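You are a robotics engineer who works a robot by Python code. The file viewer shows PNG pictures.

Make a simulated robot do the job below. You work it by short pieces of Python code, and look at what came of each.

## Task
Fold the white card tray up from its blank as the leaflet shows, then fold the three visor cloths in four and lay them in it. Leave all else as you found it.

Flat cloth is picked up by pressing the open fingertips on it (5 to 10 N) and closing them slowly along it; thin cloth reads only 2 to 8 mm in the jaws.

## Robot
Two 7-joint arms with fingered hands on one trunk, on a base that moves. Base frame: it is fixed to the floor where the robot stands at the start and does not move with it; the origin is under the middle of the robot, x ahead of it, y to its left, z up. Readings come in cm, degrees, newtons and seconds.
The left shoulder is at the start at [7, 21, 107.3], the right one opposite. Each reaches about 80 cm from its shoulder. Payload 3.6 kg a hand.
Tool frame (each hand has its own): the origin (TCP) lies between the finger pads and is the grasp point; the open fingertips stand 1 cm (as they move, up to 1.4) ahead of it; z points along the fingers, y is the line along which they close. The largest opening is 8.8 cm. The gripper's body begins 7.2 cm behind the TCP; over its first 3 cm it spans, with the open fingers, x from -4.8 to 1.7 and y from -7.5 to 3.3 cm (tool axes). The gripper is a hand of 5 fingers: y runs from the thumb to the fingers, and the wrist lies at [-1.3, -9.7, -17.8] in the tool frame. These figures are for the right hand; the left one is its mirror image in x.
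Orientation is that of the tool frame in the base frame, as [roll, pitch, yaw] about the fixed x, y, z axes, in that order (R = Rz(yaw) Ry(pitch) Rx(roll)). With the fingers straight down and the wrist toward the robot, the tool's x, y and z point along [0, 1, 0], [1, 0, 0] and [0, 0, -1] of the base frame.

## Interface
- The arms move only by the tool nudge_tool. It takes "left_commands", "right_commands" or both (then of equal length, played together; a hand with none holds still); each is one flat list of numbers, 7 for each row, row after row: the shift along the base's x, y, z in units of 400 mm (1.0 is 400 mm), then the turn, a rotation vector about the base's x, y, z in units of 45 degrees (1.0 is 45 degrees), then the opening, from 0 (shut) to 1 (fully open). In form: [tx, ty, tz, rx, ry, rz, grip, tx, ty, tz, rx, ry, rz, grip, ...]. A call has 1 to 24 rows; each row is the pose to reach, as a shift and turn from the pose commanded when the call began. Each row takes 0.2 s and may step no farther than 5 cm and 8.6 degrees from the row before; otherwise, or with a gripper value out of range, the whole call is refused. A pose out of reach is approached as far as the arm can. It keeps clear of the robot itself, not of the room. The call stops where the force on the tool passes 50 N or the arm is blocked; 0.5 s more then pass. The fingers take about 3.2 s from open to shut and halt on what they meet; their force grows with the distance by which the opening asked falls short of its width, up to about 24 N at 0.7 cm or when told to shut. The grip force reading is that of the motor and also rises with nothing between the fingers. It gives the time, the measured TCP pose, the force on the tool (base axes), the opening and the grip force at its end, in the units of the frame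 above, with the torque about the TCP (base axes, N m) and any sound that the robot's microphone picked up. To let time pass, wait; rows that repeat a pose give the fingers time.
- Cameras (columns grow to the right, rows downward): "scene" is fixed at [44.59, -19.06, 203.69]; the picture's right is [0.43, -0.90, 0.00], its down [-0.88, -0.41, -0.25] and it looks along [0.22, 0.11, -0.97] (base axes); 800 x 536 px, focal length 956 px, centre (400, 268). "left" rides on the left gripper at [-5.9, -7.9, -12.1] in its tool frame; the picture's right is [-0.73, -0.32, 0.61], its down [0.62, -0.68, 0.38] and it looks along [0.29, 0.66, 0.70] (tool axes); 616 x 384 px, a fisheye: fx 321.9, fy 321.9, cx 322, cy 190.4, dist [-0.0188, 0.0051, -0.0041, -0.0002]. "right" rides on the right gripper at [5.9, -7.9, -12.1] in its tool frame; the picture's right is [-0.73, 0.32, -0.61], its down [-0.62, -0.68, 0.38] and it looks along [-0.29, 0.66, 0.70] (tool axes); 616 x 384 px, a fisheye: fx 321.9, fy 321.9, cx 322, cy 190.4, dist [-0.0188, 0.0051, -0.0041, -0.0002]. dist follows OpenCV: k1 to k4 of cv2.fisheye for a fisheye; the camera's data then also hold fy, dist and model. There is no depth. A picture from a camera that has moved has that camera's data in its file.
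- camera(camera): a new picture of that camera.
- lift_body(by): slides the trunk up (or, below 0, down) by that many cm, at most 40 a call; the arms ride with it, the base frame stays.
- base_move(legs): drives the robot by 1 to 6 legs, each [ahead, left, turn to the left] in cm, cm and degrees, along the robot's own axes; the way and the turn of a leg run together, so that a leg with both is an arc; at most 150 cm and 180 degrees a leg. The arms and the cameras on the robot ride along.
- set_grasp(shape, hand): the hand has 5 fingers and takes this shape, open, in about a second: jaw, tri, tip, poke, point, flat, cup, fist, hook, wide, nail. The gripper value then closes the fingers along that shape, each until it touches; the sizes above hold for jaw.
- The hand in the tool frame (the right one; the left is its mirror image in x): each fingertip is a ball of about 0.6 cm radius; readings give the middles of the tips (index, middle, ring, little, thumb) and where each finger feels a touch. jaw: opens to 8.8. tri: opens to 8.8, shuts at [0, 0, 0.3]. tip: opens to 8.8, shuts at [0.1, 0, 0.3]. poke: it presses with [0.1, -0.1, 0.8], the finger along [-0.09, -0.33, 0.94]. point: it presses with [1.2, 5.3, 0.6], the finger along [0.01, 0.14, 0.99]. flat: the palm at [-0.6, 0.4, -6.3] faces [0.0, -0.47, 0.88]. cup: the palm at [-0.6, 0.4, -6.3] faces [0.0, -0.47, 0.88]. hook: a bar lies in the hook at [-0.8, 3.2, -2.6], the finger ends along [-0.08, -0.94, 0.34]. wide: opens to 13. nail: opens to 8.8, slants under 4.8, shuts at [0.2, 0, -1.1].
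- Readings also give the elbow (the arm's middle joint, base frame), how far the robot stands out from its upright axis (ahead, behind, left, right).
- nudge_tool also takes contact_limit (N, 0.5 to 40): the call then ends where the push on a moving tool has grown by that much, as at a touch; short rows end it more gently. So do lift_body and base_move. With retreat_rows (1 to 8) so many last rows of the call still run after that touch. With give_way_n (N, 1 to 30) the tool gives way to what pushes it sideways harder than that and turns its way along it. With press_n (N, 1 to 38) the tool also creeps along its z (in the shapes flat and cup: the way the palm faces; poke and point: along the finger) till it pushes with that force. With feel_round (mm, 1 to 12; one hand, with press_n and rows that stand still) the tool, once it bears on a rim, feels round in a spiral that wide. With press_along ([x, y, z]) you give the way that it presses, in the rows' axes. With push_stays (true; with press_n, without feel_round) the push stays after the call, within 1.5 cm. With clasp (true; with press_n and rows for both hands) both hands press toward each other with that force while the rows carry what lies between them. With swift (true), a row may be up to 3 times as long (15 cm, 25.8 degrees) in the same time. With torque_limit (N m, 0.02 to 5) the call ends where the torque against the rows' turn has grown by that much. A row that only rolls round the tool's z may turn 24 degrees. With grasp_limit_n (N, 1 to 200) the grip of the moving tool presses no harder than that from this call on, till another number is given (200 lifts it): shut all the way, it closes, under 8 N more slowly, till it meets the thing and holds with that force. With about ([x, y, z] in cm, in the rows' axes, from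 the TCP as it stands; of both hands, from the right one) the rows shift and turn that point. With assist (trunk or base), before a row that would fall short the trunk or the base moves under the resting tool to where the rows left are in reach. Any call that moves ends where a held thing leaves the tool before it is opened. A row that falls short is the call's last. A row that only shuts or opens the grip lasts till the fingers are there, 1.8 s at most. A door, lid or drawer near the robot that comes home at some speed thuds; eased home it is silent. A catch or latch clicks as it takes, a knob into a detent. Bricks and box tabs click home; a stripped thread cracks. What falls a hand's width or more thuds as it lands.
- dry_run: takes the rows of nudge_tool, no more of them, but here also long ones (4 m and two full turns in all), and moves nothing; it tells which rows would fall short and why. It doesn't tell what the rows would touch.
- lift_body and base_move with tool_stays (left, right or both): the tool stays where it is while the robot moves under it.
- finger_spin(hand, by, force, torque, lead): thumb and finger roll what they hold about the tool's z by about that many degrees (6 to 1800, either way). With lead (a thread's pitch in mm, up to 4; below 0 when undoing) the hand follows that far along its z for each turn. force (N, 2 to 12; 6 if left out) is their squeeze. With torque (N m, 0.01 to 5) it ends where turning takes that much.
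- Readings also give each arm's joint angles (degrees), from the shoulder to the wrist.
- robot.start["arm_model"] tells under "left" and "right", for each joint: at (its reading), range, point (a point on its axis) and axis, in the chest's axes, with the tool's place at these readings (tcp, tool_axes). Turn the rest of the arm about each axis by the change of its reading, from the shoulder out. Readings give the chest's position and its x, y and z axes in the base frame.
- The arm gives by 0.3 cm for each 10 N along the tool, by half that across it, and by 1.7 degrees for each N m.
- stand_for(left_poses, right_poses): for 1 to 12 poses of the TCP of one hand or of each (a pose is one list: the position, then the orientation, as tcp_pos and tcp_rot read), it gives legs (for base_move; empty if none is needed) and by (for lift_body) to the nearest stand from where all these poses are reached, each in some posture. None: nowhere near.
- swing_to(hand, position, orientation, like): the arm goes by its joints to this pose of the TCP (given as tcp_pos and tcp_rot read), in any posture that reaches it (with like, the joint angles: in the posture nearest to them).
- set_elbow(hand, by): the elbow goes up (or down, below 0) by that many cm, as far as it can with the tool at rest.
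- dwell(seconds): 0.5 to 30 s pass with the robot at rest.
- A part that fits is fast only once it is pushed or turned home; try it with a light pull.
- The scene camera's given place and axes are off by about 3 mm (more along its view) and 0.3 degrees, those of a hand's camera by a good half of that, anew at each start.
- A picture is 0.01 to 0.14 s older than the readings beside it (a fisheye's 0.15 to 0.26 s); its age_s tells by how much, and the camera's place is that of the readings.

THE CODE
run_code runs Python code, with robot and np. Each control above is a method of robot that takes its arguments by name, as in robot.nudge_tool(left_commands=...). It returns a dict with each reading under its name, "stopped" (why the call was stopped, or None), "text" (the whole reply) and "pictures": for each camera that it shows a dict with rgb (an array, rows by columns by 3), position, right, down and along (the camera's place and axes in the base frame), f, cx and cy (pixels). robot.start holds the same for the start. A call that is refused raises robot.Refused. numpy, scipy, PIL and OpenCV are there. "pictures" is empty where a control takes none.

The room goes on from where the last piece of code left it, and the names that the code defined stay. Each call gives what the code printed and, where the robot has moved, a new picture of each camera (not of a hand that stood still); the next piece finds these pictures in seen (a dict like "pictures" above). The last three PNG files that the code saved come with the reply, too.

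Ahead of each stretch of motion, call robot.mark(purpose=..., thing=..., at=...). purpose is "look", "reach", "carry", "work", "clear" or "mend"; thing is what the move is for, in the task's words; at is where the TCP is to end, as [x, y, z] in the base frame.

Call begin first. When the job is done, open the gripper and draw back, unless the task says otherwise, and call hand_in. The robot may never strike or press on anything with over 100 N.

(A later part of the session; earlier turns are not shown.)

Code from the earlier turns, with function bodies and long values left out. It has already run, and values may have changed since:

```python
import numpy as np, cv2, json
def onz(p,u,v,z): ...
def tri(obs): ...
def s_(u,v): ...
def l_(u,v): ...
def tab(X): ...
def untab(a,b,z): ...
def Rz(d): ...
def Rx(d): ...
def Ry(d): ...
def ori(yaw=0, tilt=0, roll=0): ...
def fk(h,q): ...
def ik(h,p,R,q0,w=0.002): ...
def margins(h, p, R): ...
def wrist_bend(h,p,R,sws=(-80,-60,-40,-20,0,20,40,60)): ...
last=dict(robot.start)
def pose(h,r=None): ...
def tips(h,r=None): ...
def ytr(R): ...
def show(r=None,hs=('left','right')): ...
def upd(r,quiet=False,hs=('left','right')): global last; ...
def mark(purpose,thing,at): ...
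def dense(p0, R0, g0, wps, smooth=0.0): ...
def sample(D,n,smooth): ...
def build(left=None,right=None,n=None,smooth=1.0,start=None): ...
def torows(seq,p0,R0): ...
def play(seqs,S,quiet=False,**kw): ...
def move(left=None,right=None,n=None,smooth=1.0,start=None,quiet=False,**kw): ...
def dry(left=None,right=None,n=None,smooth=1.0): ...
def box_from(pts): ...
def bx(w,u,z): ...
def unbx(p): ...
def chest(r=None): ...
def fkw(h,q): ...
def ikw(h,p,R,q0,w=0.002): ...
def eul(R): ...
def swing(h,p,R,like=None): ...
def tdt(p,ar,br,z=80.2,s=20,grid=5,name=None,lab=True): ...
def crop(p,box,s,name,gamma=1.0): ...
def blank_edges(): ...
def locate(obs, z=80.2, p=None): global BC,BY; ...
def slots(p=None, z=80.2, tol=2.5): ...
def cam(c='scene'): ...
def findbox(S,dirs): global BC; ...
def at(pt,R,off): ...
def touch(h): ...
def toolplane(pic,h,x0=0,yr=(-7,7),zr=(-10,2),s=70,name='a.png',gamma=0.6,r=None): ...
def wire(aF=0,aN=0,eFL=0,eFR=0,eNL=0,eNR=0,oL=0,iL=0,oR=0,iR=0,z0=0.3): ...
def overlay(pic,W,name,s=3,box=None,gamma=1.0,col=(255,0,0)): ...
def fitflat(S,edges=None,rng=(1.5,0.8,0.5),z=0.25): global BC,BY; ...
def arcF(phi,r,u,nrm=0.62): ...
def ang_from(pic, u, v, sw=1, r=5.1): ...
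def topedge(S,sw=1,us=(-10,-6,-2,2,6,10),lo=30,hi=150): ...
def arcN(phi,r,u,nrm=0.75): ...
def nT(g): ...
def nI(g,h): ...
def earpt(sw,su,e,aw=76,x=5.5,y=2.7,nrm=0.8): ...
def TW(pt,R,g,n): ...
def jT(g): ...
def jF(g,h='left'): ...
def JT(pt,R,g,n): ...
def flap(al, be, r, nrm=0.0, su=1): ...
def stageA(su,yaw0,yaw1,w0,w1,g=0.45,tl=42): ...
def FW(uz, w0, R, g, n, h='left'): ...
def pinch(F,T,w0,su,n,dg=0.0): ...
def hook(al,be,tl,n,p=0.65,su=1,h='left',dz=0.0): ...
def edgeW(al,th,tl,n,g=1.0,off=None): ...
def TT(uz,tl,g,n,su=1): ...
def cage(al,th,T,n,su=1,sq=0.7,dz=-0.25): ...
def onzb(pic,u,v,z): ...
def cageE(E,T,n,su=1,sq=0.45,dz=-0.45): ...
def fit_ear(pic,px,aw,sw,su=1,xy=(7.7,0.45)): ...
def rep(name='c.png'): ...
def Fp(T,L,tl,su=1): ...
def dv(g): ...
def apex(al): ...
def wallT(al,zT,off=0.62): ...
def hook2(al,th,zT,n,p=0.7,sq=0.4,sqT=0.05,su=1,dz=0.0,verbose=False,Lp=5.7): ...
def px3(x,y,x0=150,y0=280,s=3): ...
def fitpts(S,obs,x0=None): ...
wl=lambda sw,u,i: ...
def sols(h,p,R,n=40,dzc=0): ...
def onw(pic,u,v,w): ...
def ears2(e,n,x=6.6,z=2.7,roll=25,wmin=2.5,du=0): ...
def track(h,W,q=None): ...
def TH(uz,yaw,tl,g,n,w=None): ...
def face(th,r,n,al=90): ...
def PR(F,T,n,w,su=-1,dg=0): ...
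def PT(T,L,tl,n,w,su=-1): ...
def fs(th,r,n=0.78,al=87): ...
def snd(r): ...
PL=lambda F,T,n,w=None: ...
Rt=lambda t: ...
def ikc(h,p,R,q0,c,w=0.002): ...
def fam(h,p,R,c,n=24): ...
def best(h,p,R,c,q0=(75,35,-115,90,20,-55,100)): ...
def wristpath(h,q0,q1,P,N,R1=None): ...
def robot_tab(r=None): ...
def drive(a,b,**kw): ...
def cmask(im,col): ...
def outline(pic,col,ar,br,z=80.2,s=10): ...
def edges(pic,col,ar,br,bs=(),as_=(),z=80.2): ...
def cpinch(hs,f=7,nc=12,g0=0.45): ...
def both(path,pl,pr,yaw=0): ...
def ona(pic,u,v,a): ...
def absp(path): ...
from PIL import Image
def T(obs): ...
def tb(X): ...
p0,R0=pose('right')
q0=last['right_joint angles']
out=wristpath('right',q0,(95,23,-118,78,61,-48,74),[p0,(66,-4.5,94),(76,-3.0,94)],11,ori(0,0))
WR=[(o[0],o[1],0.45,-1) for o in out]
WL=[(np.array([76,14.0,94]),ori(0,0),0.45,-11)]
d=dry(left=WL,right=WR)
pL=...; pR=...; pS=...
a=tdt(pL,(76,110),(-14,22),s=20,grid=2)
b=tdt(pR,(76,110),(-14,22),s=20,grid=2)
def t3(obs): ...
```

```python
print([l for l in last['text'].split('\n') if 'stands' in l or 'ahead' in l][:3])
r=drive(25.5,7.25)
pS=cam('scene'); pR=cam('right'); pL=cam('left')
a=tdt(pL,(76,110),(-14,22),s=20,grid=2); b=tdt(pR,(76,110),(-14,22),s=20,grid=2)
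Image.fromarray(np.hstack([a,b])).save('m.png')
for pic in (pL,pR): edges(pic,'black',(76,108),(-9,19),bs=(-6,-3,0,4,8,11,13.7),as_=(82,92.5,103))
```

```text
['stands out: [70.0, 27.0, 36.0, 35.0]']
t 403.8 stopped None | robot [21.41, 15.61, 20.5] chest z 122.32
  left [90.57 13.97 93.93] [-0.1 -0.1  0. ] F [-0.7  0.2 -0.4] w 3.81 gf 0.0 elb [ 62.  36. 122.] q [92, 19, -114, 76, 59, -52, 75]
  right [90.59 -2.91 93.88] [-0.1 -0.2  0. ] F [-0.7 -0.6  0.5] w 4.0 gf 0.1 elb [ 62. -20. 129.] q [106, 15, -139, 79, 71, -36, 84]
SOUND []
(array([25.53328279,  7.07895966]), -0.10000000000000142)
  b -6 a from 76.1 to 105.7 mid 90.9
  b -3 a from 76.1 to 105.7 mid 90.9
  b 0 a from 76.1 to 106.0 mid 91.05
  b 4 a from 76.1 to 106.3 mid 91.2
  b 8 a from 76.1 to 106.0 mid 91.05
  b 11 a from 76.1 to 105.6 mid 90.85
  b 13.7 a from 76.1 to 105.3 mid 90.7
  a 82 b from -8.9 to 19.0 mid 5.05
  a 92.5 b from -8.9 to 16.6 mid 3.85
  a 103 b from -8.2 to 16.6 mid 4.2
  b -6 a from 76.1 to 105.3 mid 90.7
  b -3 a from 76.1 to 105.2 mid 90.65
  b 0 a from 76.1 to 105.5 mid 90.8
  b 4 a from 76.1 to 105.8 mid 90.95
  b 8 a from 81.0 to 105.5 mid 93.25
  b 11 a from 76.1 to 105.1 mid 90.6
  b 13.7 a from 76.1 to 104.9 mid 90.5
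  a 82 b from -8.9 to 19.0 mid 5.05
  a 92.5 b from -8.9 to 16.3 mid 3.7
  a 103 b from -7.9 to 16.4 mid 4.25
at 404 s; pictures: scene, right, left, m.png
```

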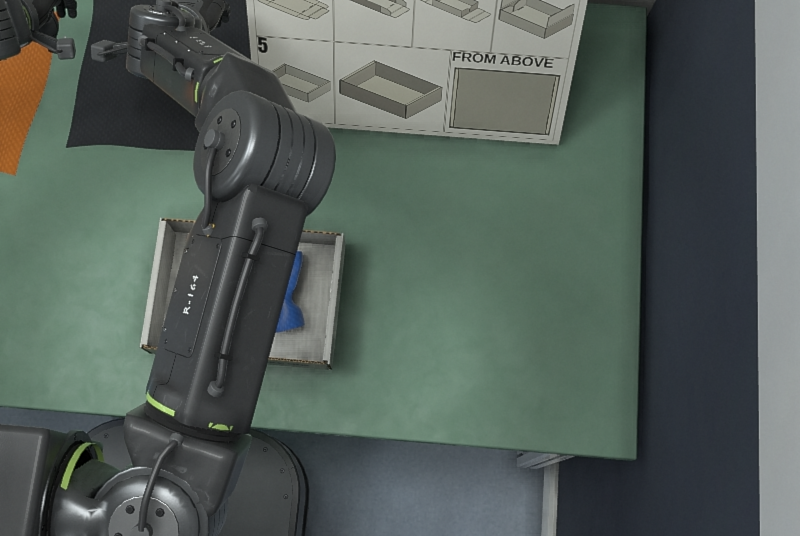

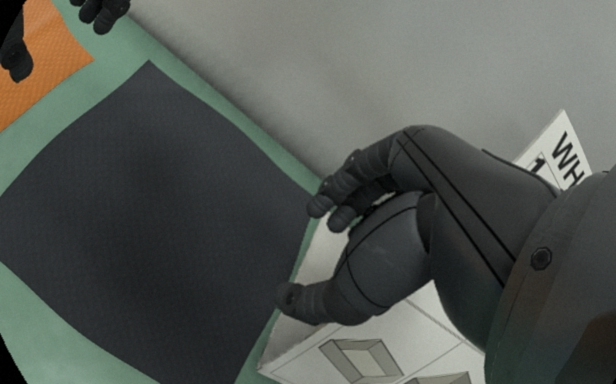

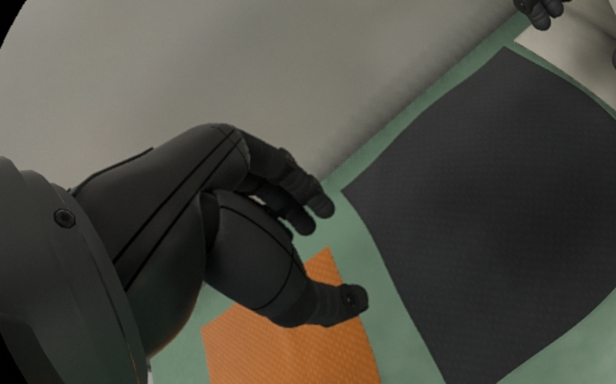

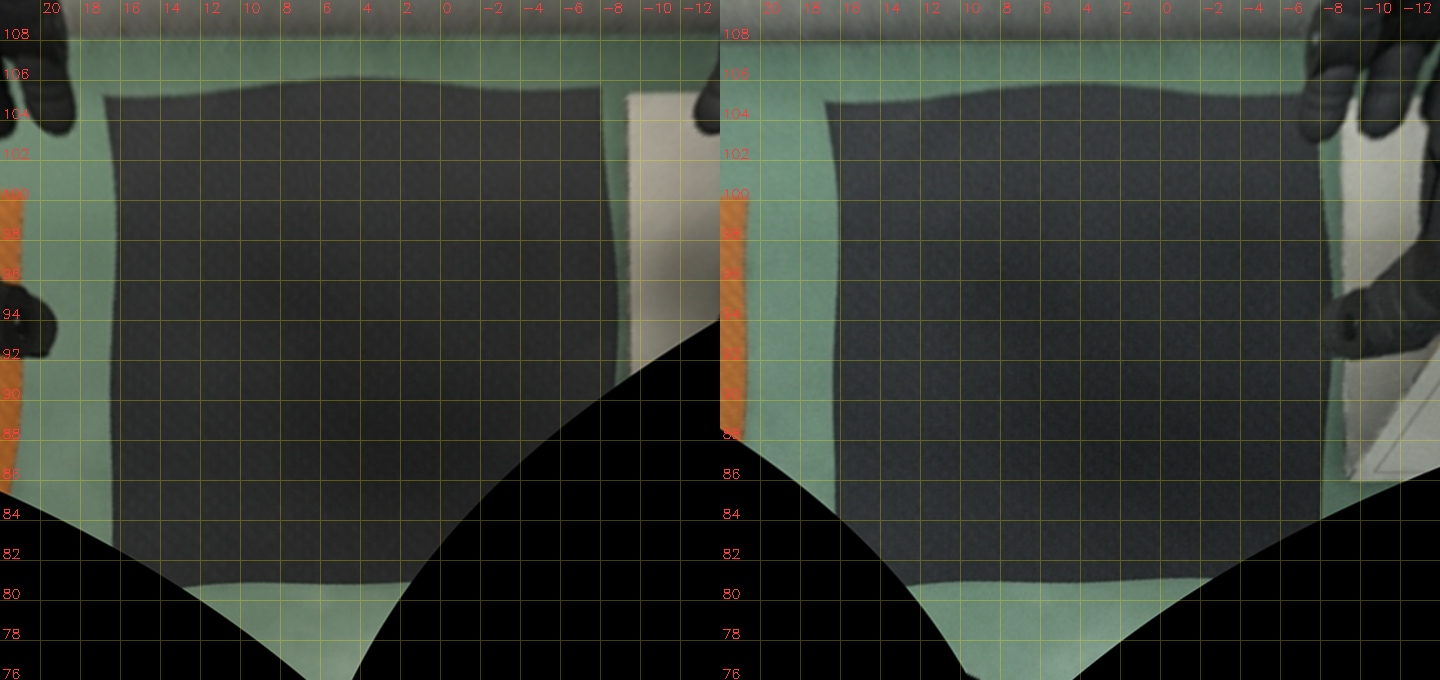

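```python
pl=np.array([92.25,13.8,81.6]); pr=np.array([92.6,-3.1,81.6])
W=both([((-0.4,0,4.5),0,0.45,-4,0),((0,0,0),0,0.45,-4,0)],pl,pr)
d=dry(**W)
if d['text'].startswith('every'):
    r=move(**W)
    if r['stopped'] is None:
        print(np.round(tips('left'),2).tolist()); print(np.round(tips('right'),2).tolist())
        mark('work','black visor cloth',(92.6,-3.1,81.0))
        r=cpinch(('left','right'))
    pS=cam('scene'); pR=cam('right'); pL=cam('left')
```

```text
8 rows: every row is in reach
left fingertips at the last pose, as now bent (base frame): [[84.0, 45.7, 81.4], [83.3, 47.1, 81.3], [83.0, 48.4, 81.7], [82.7, 49.6, 82.7], [78.9, 44.4, 81.4]]
right fingertips at the last pose, as now bent (base frame): [[89.8, 30.9, 81.4], [90.4, 29.6, 81.4], [90.9, 28.3, 81.6], [91.5, 27.2, 82.7], [85.1, 28.6, 81.5]]
t 406.0 stopped None | robot [21.41, 15.61, 20.5] chest z 122.26
  * left joints allow a turn about the tool's z of [20.0, -40.0]
  * right joints allow a turn about the tool's z of [50.0, -20.0]
  left [92.13 13.79 81.69] [-0.1 -0.1  0. ] F [-0.3  0.3 -0.5] w 3.84 gf 0.0 elb [ 62.  31. 114.] q [77, 10, -115, 54, 54, -40, 73]
  right [92.5  -3.06 81.69] [-0.  -0.1  0. ] F [-0.4 -0.7 -0.2] w 4.0 gf 0.0 elb [ 62. -19. 115.] q [80, 13, -121, 56, 57, -35, 74]
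[[94.71, 13.24, 81.4], [94.64, 14.72, 81.36], [94.67, 16.11, 81.65], [94.95, 17.34, 82.66], [89.54, 13.75, 81.38]]
[[95.08, -2.51, 81.41], [95.12, -4.01, 81.35], [95.12, -5.37, 81.66], [95.29, -6.72, 82.62], [89.77, -3.08, 81.37]]
t 411.0 stopped None | robot [21.41, 15.61, 20.5] chest z 122.26
  * left_mean force [0.45, -0.47, 5.68]
  * right_mean force [-0.3, 0.27, 5.99]
  * left joints allow a turn about the tool's z of [20.0, -40.0]
  * right joints allow a turn about the tool's z of [40.0, -10.0]
  left [92.13 13.65 80.94] [-0.2  0.2 -0.1] F [-0.8 -2.2  7.8] w 0.31 gf 24.0 elb [ 62.  30. 113.] q [75, 9, -115, 51, 54, -38, 72]
  right [92.49 -3.14 81.03] [-0.1  0.3  0.1] F [ 0.1 -0.7  6.9] w 0.31 gf 24.3 elb [ 62. -18. 114.] q [78, 12, -121, 53, 57, -34, 73]
  no touch
  left [[92.81, 13.41, 80.73], [92.64, 14.53, 80.67], [92.42, 15.88, 80.91], [92.66, 17.23, 82.05], [92.45, 13.73, 81.03]]
  no touch
  right [[93.27, -2.44, 80.78], [93.43, -4.03, 80.72], [92.74, -5.45, 80.95], [93.05, -6.71, 82.03], [93.11, -3.13, 81.17]]
at 412 s; pictures: scene, right, left
```

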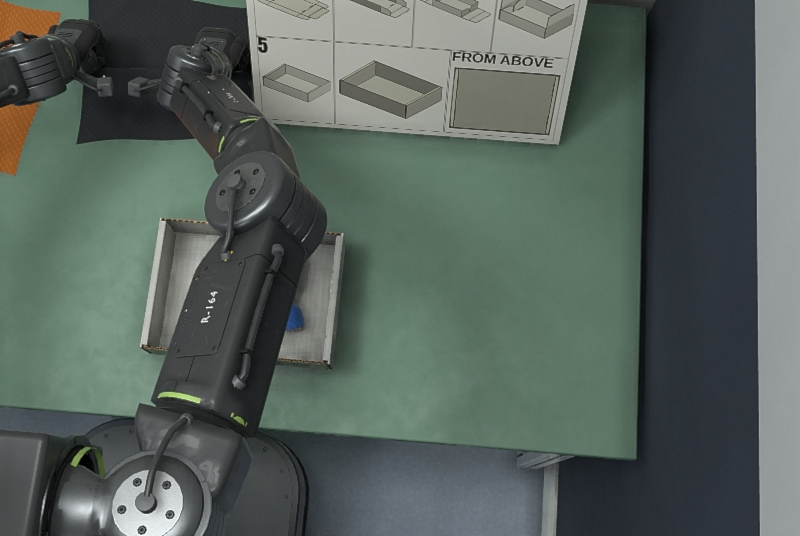

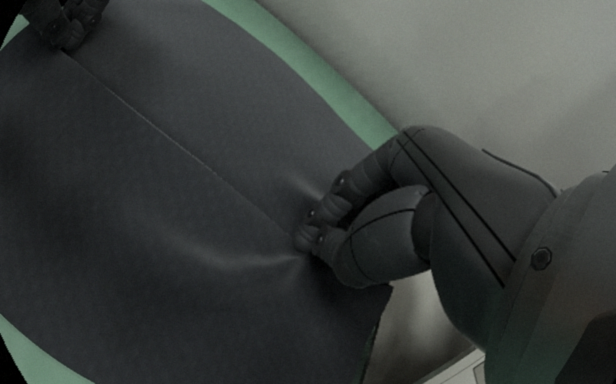

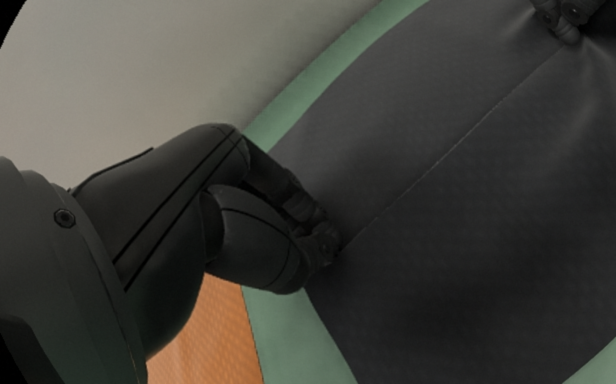

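```python
pl=np.array([92.25,13.8,81.0]); pr=np.array([92.6,-3.1,81.0])
W=both([((0,0.3,5),0,0,-4,0),((-0.5,1.5,11),0,0,-4,0),((-4,4,15),0,0,-3,0),((-9,5.5,15.8),0,0,-3,0)],pl,pr)
d=dry(**W)
if d['text'].startswith('every'):
    mark('work','black visor cloth',(83.6,2.4,96.8))
    r=move(**W)
    pS=cam('scene'); pR=cam('right'); pL=cam('left')
    Image.fromarray((255*(np.vstack([pL['rgb'],pR['rgb']])/255.)**0.6).astype(np.uint8)).resize((924,1152)).save('h.png')
```

```text
14 rows: every row is in reach
left fingertips at the last pose, as now bent (base frame): [[71.8, 47.5, 96.3], [71.2, 48.5, 96.3], [70.5, 49.7, 96.5], [70.2, 51.0, 97.6], [71.3, 47.7, 96.6]]
right fingertips at the last pose, as now bent (base frame): [[77.4, 32.2, 96.4], [78.5, 31.0, 96.3], [78.4, 29.6, 96.4], [79.0, 28.5, 97.5], [78.0, 31.8, 96.8]]
t 412.8 stopped stopped in row 4 (left hand): the held thing left the tool; the commanded pose is now the measured one | robot [21.41, 15.61, 20.5] chest z 122.25
  * left joints allow a turn about the tool's z of [20.0, -50.0]
  * right joints allow a turn about the tool's z of [50.0, -20.0]
  * stopped in row 4 (left hand) the held thing left the tool; the commanded pose is now the measured one
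  left [92.28 14.17 84.42] [-0.1  0.   0. ] F [-0.3  0.  -1. ] w 0.0 gf 3.0 elb [ 62.  32. 116.] q [79, 13, -113, 59, 54, -43, 72]
  right [92.59 -2.81 84.51] [-0. -0.  0.] F [-0.3 -0.3 -0.1] w 0.25 gf 23.4 elb [ 62. -20. 117.] q [83, 15, -119, 60, 58, -39, 73]
at 413 s; pictures: scene, right, left, h.png
```

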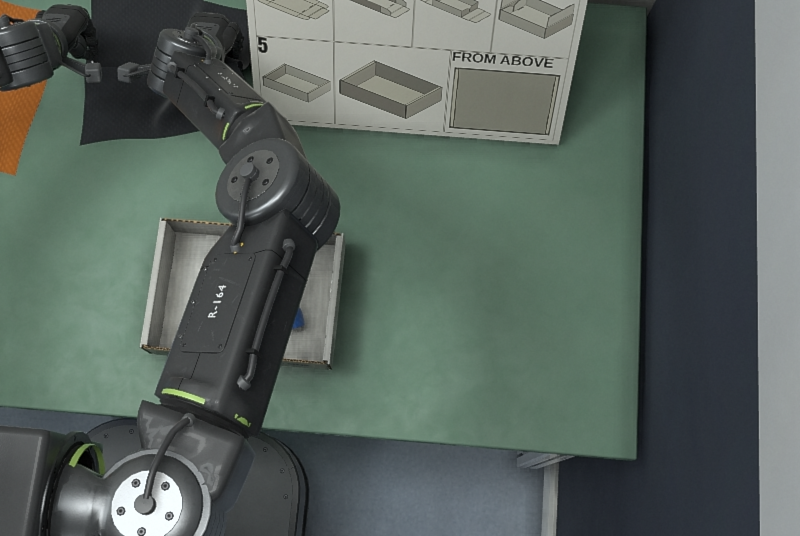

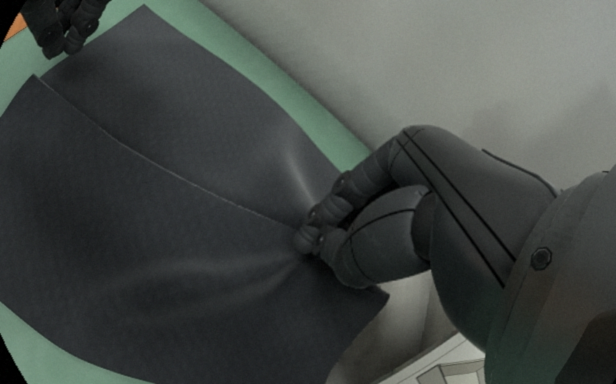

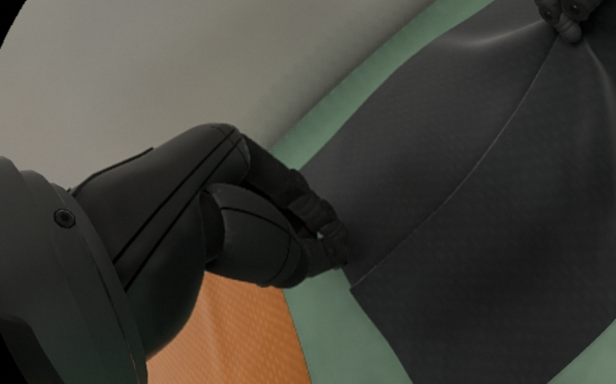

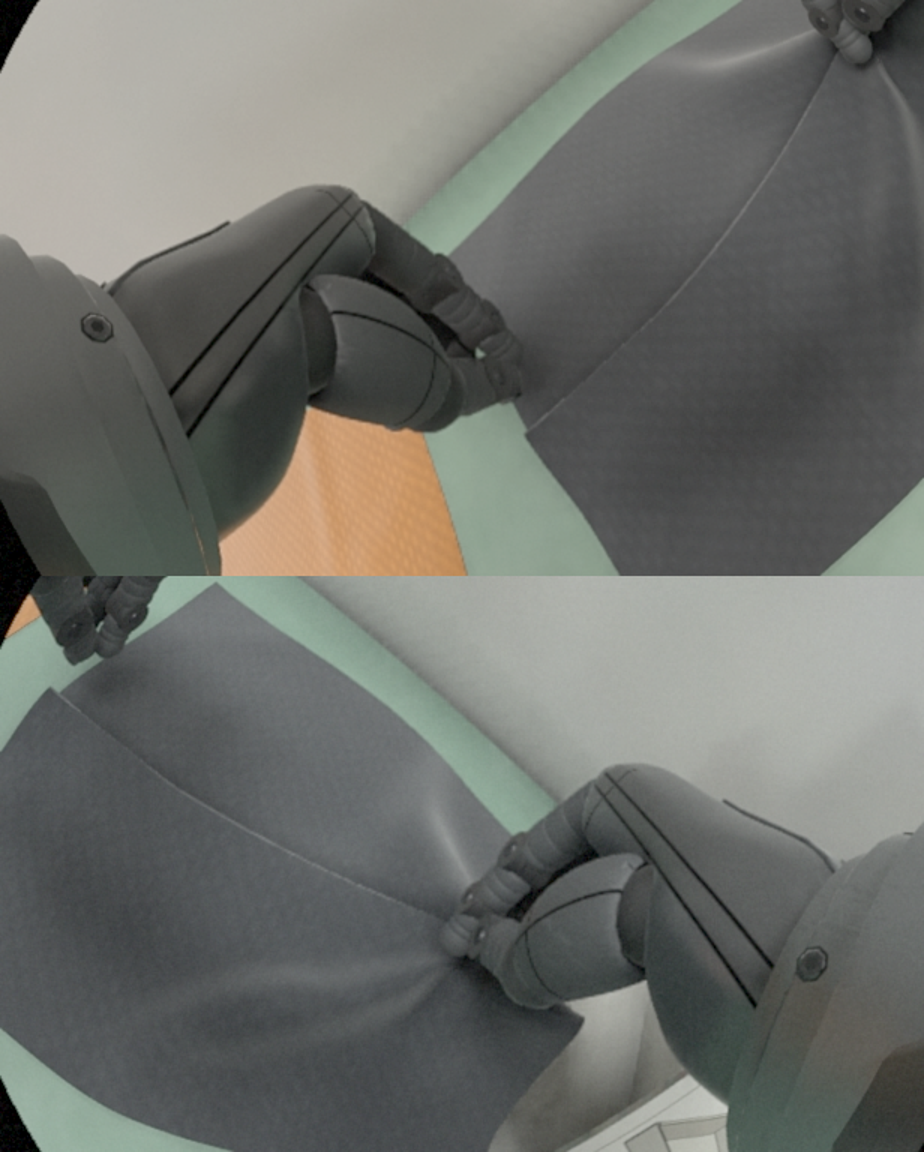

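```python
print(t3([(pL,351,290),(pR,34,75)]))
print(np.round(tips('left'),2).tolist()); print(np.round(tips('right'),2).tolist())
g=lambda im:(255*(im/255.)**0.6).astype(np.uint8)
a=tdt(pL,(76,110),(-14,22),s=20,grid=2); b=tdt(pR,(76,110),(-14,22),s=20,grid=2)
Image.fromarray(g(np.hstack([a,b]))).save('m.png')
crop(pL,(270,170,470,350),5,'l.png',0.5)
crop(pR,(0,0,200,180),5,'r.png',0.5)
```

```text
(array([91.88, 16.08, 80.34]), [0.01, 0.01])
[[92.73, 13.67, 84.1], [92.57, 15.0, 84.13], [92.54, 16.5, 84.36], [92.71, 17.74, 85.54], [92.14, 14.22, 84.27]]
[[92.86, -2.3, 84.42], [93.57, -3.75, 84.32], [92.85, -5.12, 84.43], [93.07, -6.29, 85.56], [93.26, -2.92, 84.87]]
at 413 s; pictures: m.png, l.png, r.png
```

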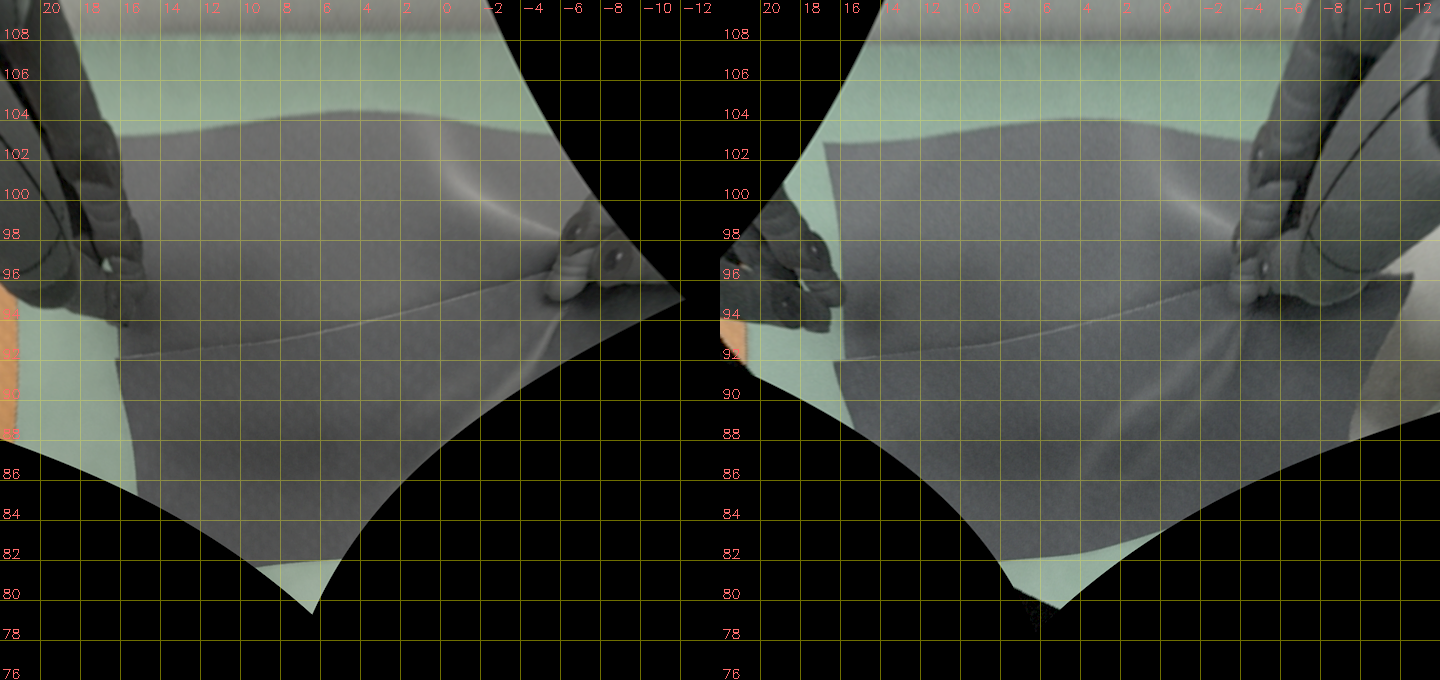

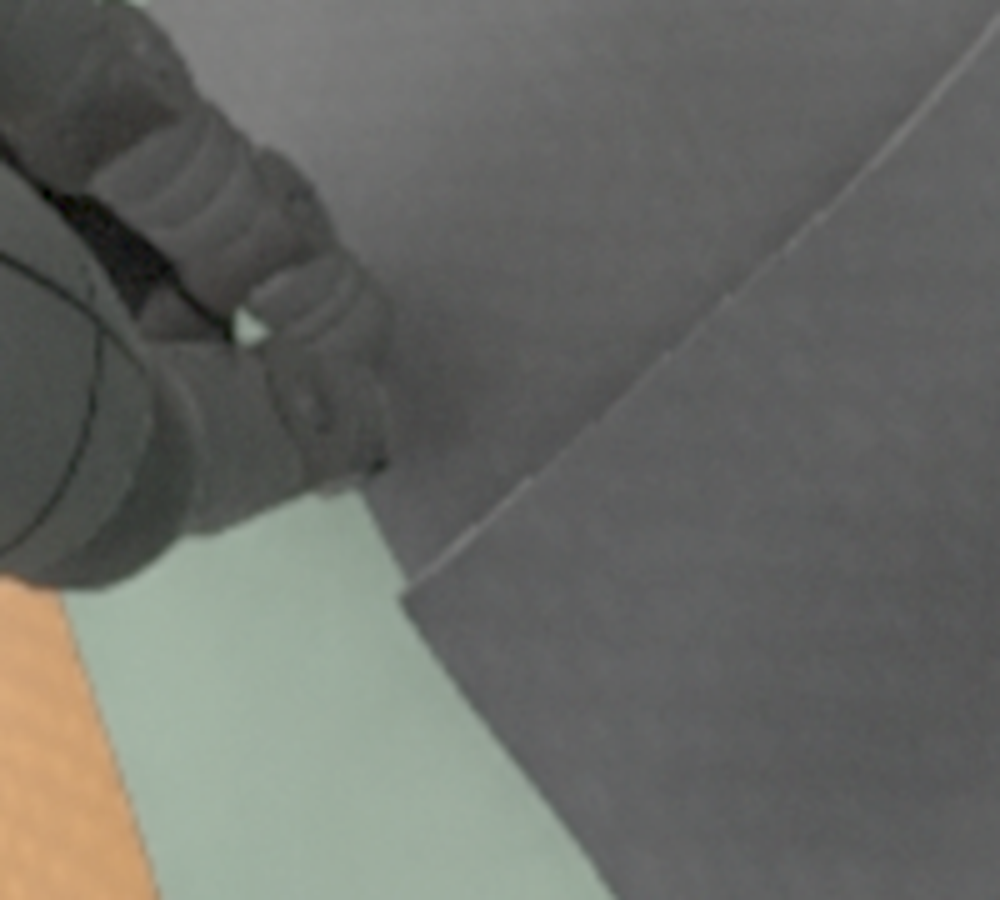

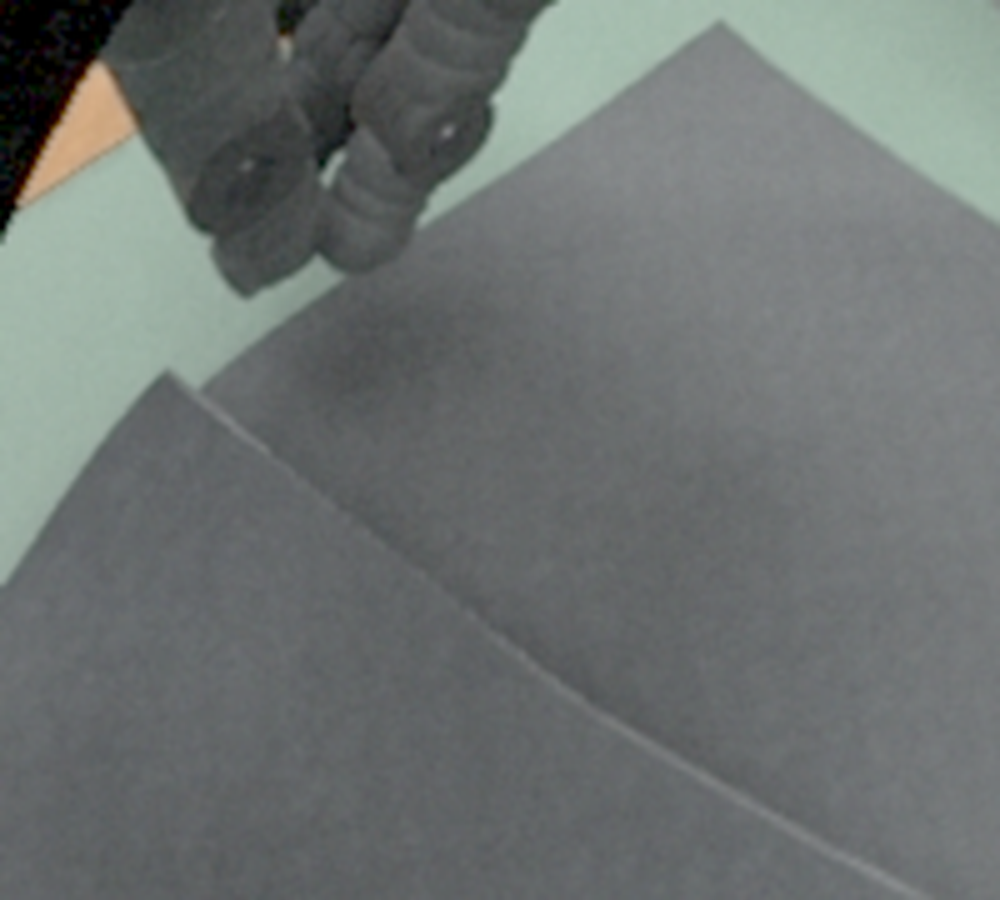

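```python
print(np.round(tab(onz(pS,80,144,80.2)),1))
mark('mend','black visor cloth',(91.6,13.5,81))
r=move(left=[(np.array([91.9,13.8,83.6]),ori(0,0),0.42,-5),(np.array([91.6,13.5,81.6]),ori(0,0),0.42,-4)])
print(np.round(tips('left'),2).tolist())
r=cpinch(('left',),f=8,g0=0.42)
pS=cam('scene'); pR=cam('right'); pL=cam('left')
crop(pL,(270,170,470,350),5,'l.png',0.5)
crop(pR,(0,0,200,180),5,'r.png',0.5)
```

```text
[80.5 14.5 80.2]
t 415.7 stopped None | robot [21.41, 15.61, 20.5] chest z 122.25
  * left joints allow a turn about the tool's z of [20.0, -30.0]
  left [91.58 13.45 81.65] [-0.1  0.   0. ] F [-0.5  0.1 -0.2] w 3.6 gf 0.1 elb [ 62.  31. 114.] q [76, 11, -113, 56, 51, -42, 74]
[[94.0, 12.9, 81.25], [93.93, 14.28, 81.37], [94.05, 15.7, 81.61], [94.23, 16.97, 82.64], [89.01, 13.4, 81.36]]
t 420.5 stopped None | robot [21.41, 15.61, 20.5] chest z 122.26
  * left_mean force [0.19, 0.01, 6.97]
  * left_touch [[-0.52, 1.11, 1.06], None, None, None, None]
  * right_mean force [-0.17, -0.55, -0.23]
  * left joints allow a turn about the tool's z of [20.0, -30.0]
  left [91.57 13.4  81.06] [-0.1  0.3 -0.1] F [ 1.1 -0.4  8.6] w 0.22 gf 24.2 elb [ 62.  31. 113.] q [75, 10, -113, 54, 50, -41, 74]
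  touch idx off [-0.37  0.24  0.76] box [3.193e+01 2.423e+01 1.000e-02] centre [31.69 24.6   0.76]
  left [[92.44, 13.25, 80.76], [92.25, 14.46, 80.71], [91.91, 15.64, 81.05], [92.05, 16.94, 82.1], [91.43, 13.56, 81.1]]
at 421 s; pictures: scene, left, l.png, r.png
```

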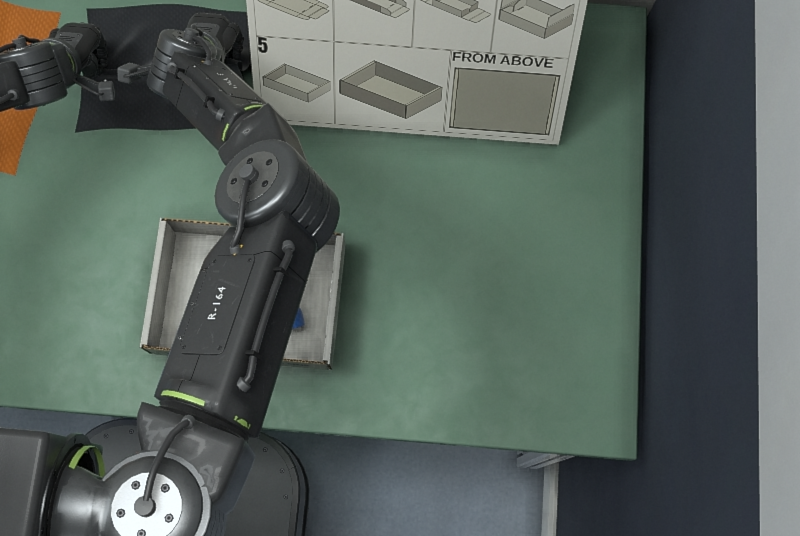

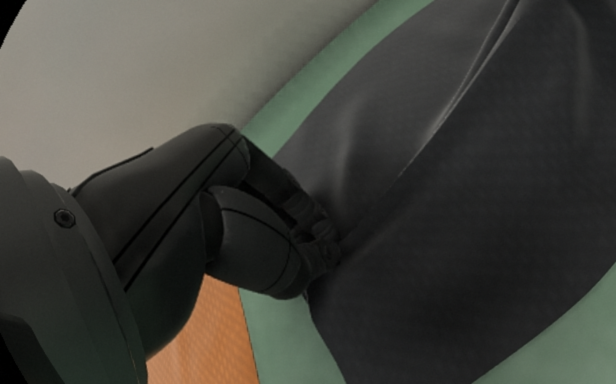

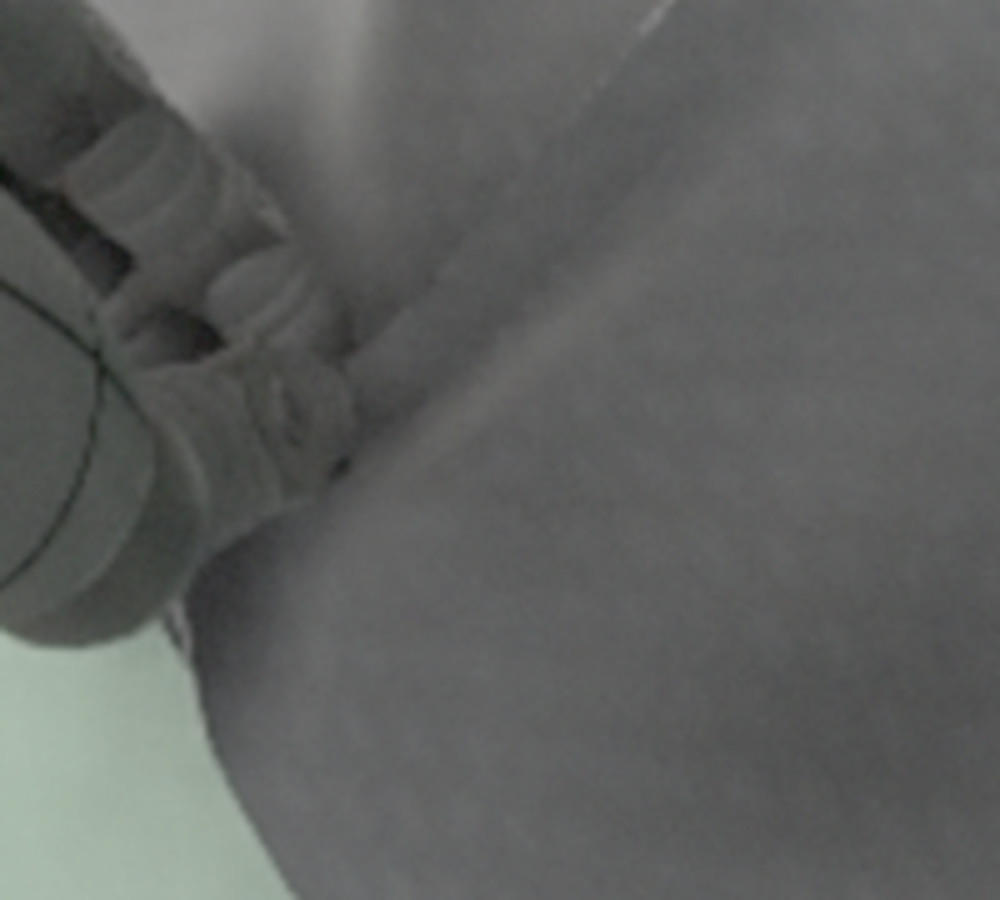

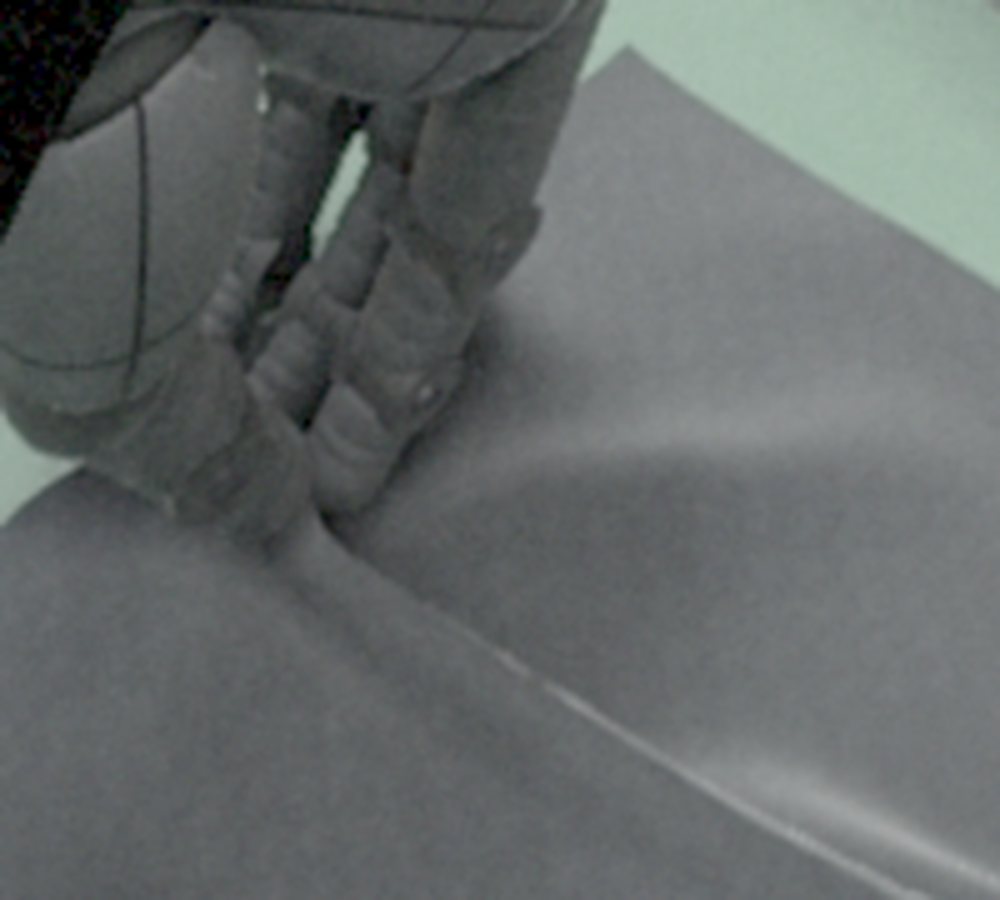

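```python
mark('work','black visor cloth',(92,13.4,84.5))
r=move(left=[(np.array([91.9,13.4,84.5]),ori(0,0),0.0,-6)])
pS=cam('scene'); pR=cam('right'); pL=cam('left')
Image.fromarray(g(np.vstack([pL['rgb'],pR['rgb']]))).resize((924,1152)).save('h.png')
```

```text
t 422.5 stopped None | robot [21.41, 15.61, 20.5] chest z 122.26
  * left joints allow a turn about the tool's z of [20.0, -40.0]
  left [91.83 13.39 84.13] [-0.1 -0.   0. ] F [-13.   -0.4   3.3] w 0.09 gf 24.1 elb [ 62.  32. 115.] q [78, 13, -111, 59, 52, -44, 72]
at 423 s; pictures: scene, left, h.png
```

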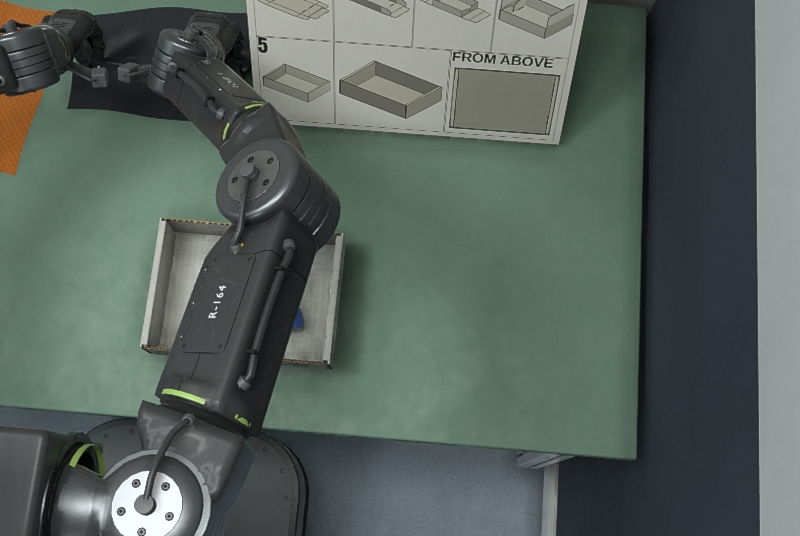

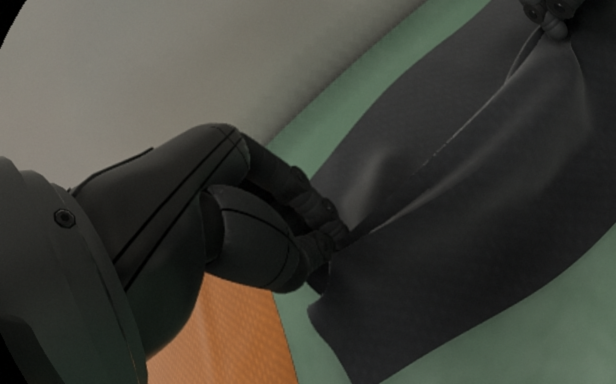

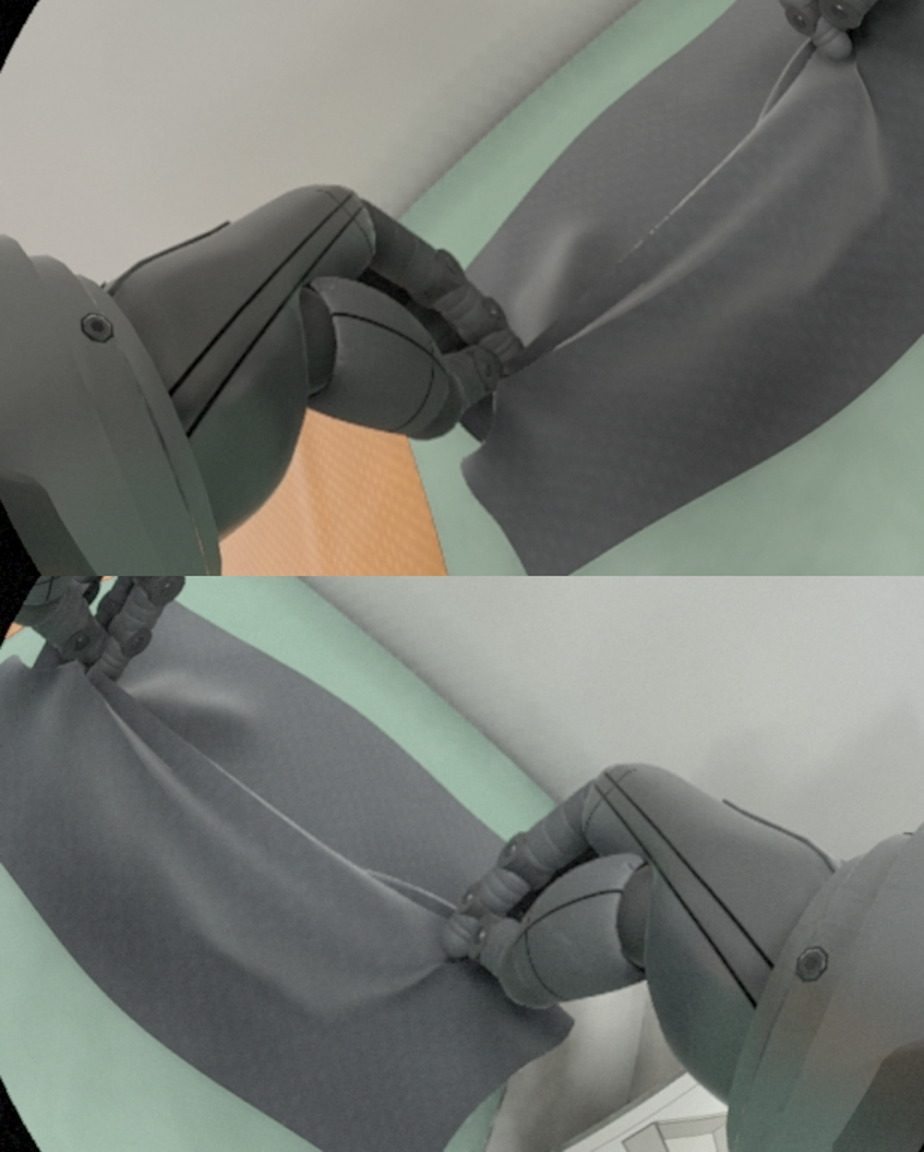

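```python
print(last['text'][:1800])
crop(pL,(240,150,440,330),5,'l.png',0.5)
crop(pR,(0,0,160,140),6,'r.png',0.5)
crop(pS,(0,0,260,150),4,'s.png',0.6)
```

```text
time: 422.5
left_tcp_pos: [81.25, 44.84, 84.13]
left_tcp_rot: [-180.0, 0.0, 110.5]
left_ft_force: [-12.0, -4.9, 3.3]
left_ft_torque: [0.01, -0.11, -0.03]
left_grip_width: 0.09
left_finger_force: 24.1
left_shape: jaw
left_fingertips: [[-0.57, 0.66, 0.36], [0.85, 0.85, 0.36], [2.3, 0.07, -0.01], [3.61, 0.29, -1.02], [0.21, 0.48, -0.15]]
left_joint angles: [78.1, 12.7, -111.2, 59.1, 51.9, -44.3, 72.5]
left_elbow: [46.8, 52.0, 114.9]
right_tcp_pos: [87.65, 29.9, 84.52]
right_tcp_rot: [-180.0, 0.0, 110.6]
right_ft_force: [-0.7, -0.1, -0.1]
right_ft_torque: [0.03, -0.06, 0.01]
right_grip_width: 0.25
right_finger_force: 23.6
right_shape: jaw
right_fingertips: [[0.52, 0.09, 0.04], [-0.94, 0.98, 0.19], [-2.31, 0.26, 0.08], [-3.48, 0.48, -1.05], [-0.11, 0.67, -0.36]]
right_joint angles: [82.6, 15.4, -119.4, 60.3, 57.7, -38.8, 72.9]
right_elbow: [65.2, 3.6, 117.0]
left joints allow a turn about the tool's z of: [20.0, -40.0]
trunk travel left (down, up): [-75.8, 18.2]
robot x, y, heading: [21.41, 15.61, 20.5]
stands out: [71.0, 27.0, 33.0, 35.0]
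chest position: [21.81, 15.76, 122.26]
chest axes: [[0.9359, 0.3522, -0.0039], [-0.3522, 0.9359, 0.0002], [0.0037, 0.0011, 1.0]]
at 423 s; pictures: l.png, r.png, s.png
```

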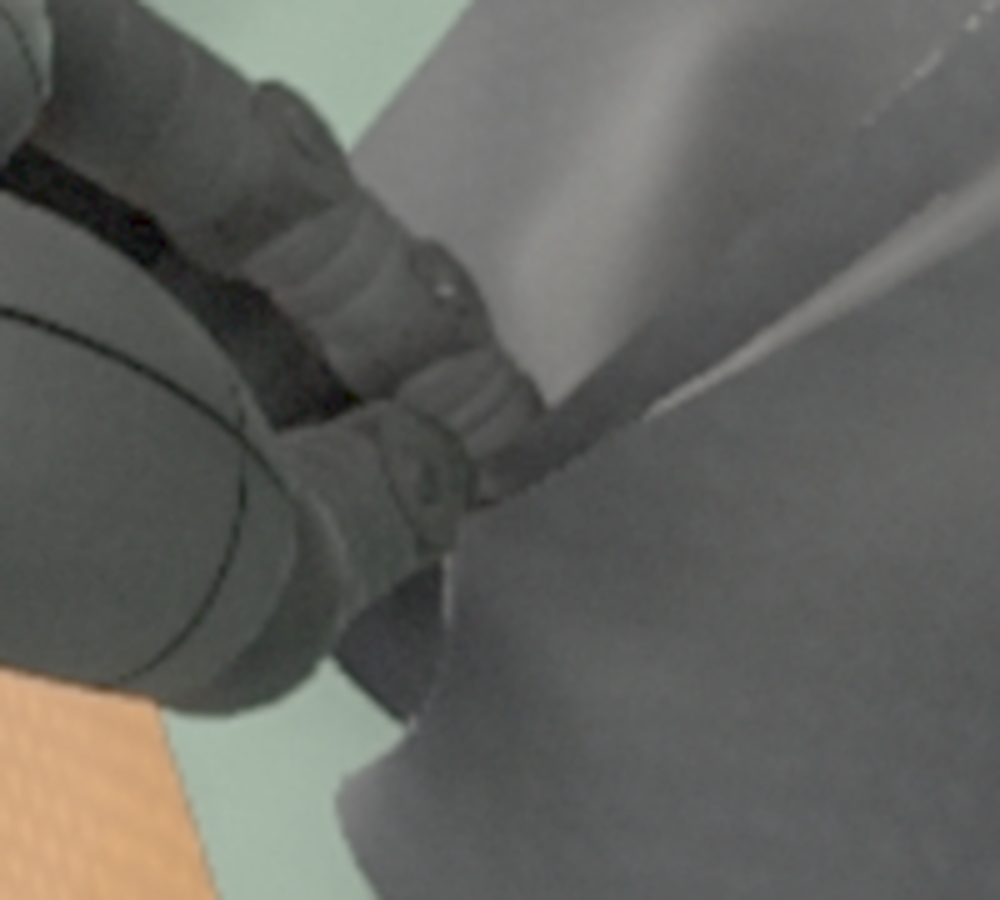

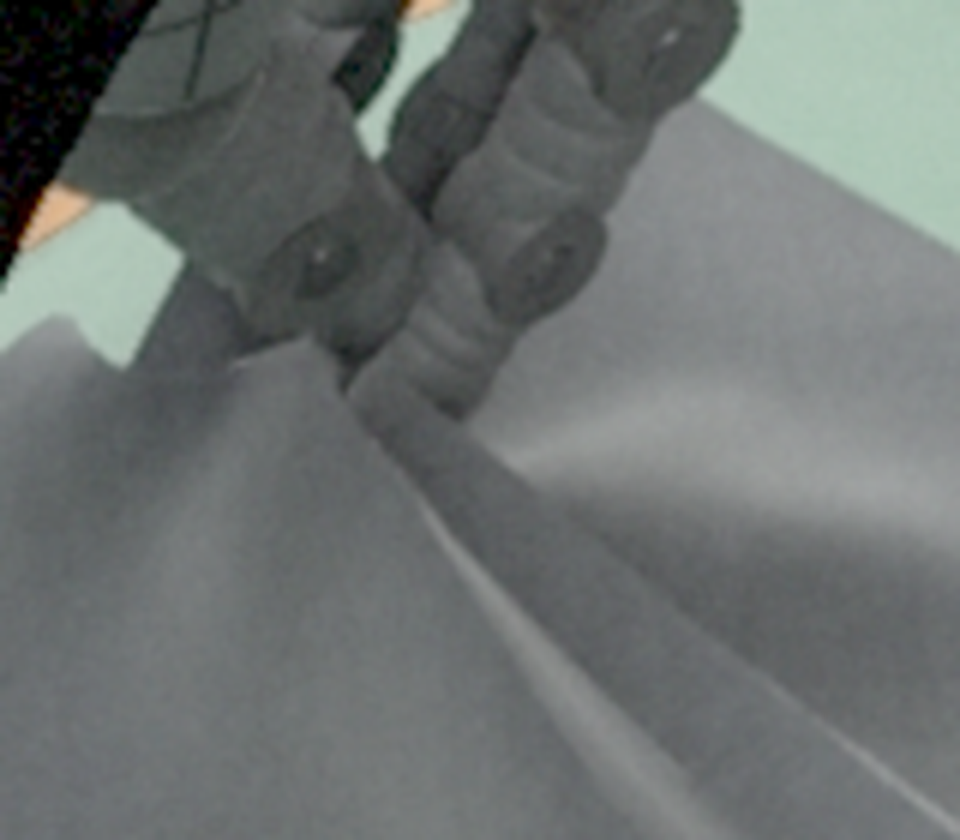

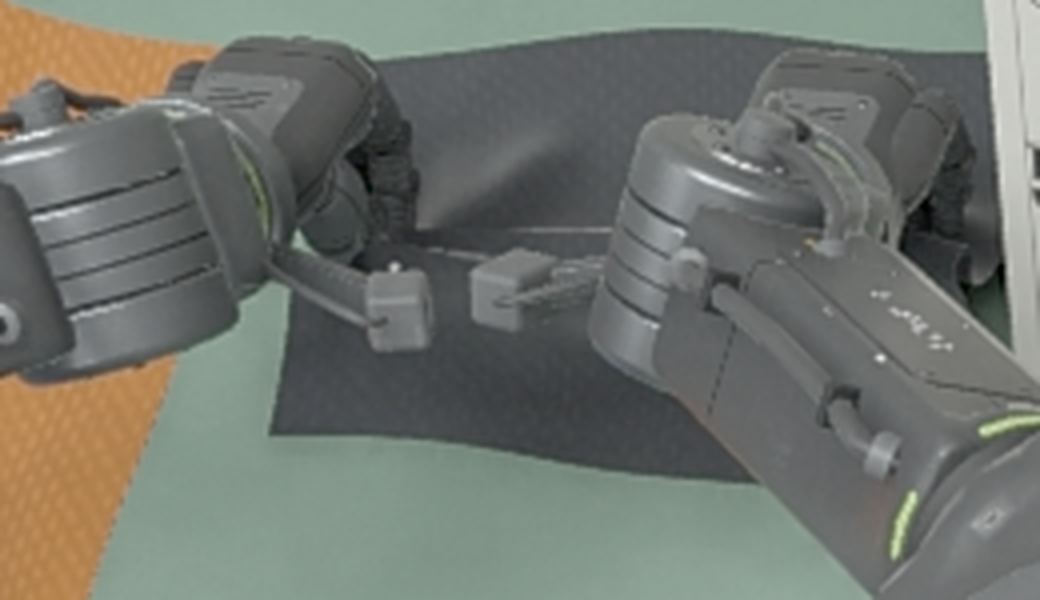

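```python
mark('mend','black visor cloth',(85.8,12.4,82))
W=[(np.array([89.0,13.1,83.0]),ori(0,0),0.0,-4),(np.array([85.8,12.4,82.0]),ori(0,0),0.0,-4)]
r=move(left=W)
pS=cam('scene'); pR=cam('right'); pL=cam('left')
Image.fromarray(g(np.vstack([pL['rgb'],pR['rgb']]))).resize((924,1152)).save('h.png')
crop(pS,(0,0,260,180),4,'s.png',0.6)
```

```text
t 425.1 stopped None | robot [21.41, 15.61, 20.5] chest z 122.25
  * left joints allow a turn about the tool's z of [30.0, -40.0]
  left [85.88 12.36 82.02] [-0.1  0.1 -0.1] F [ 2.8 -5.   0.6] w 0.09 gf 23.8 elb [ 62.  35. 114.] q [77, 17, -113, 76, 40, -51, 88]
at 425 s; pictures: scene, left, h.png, s.png
```

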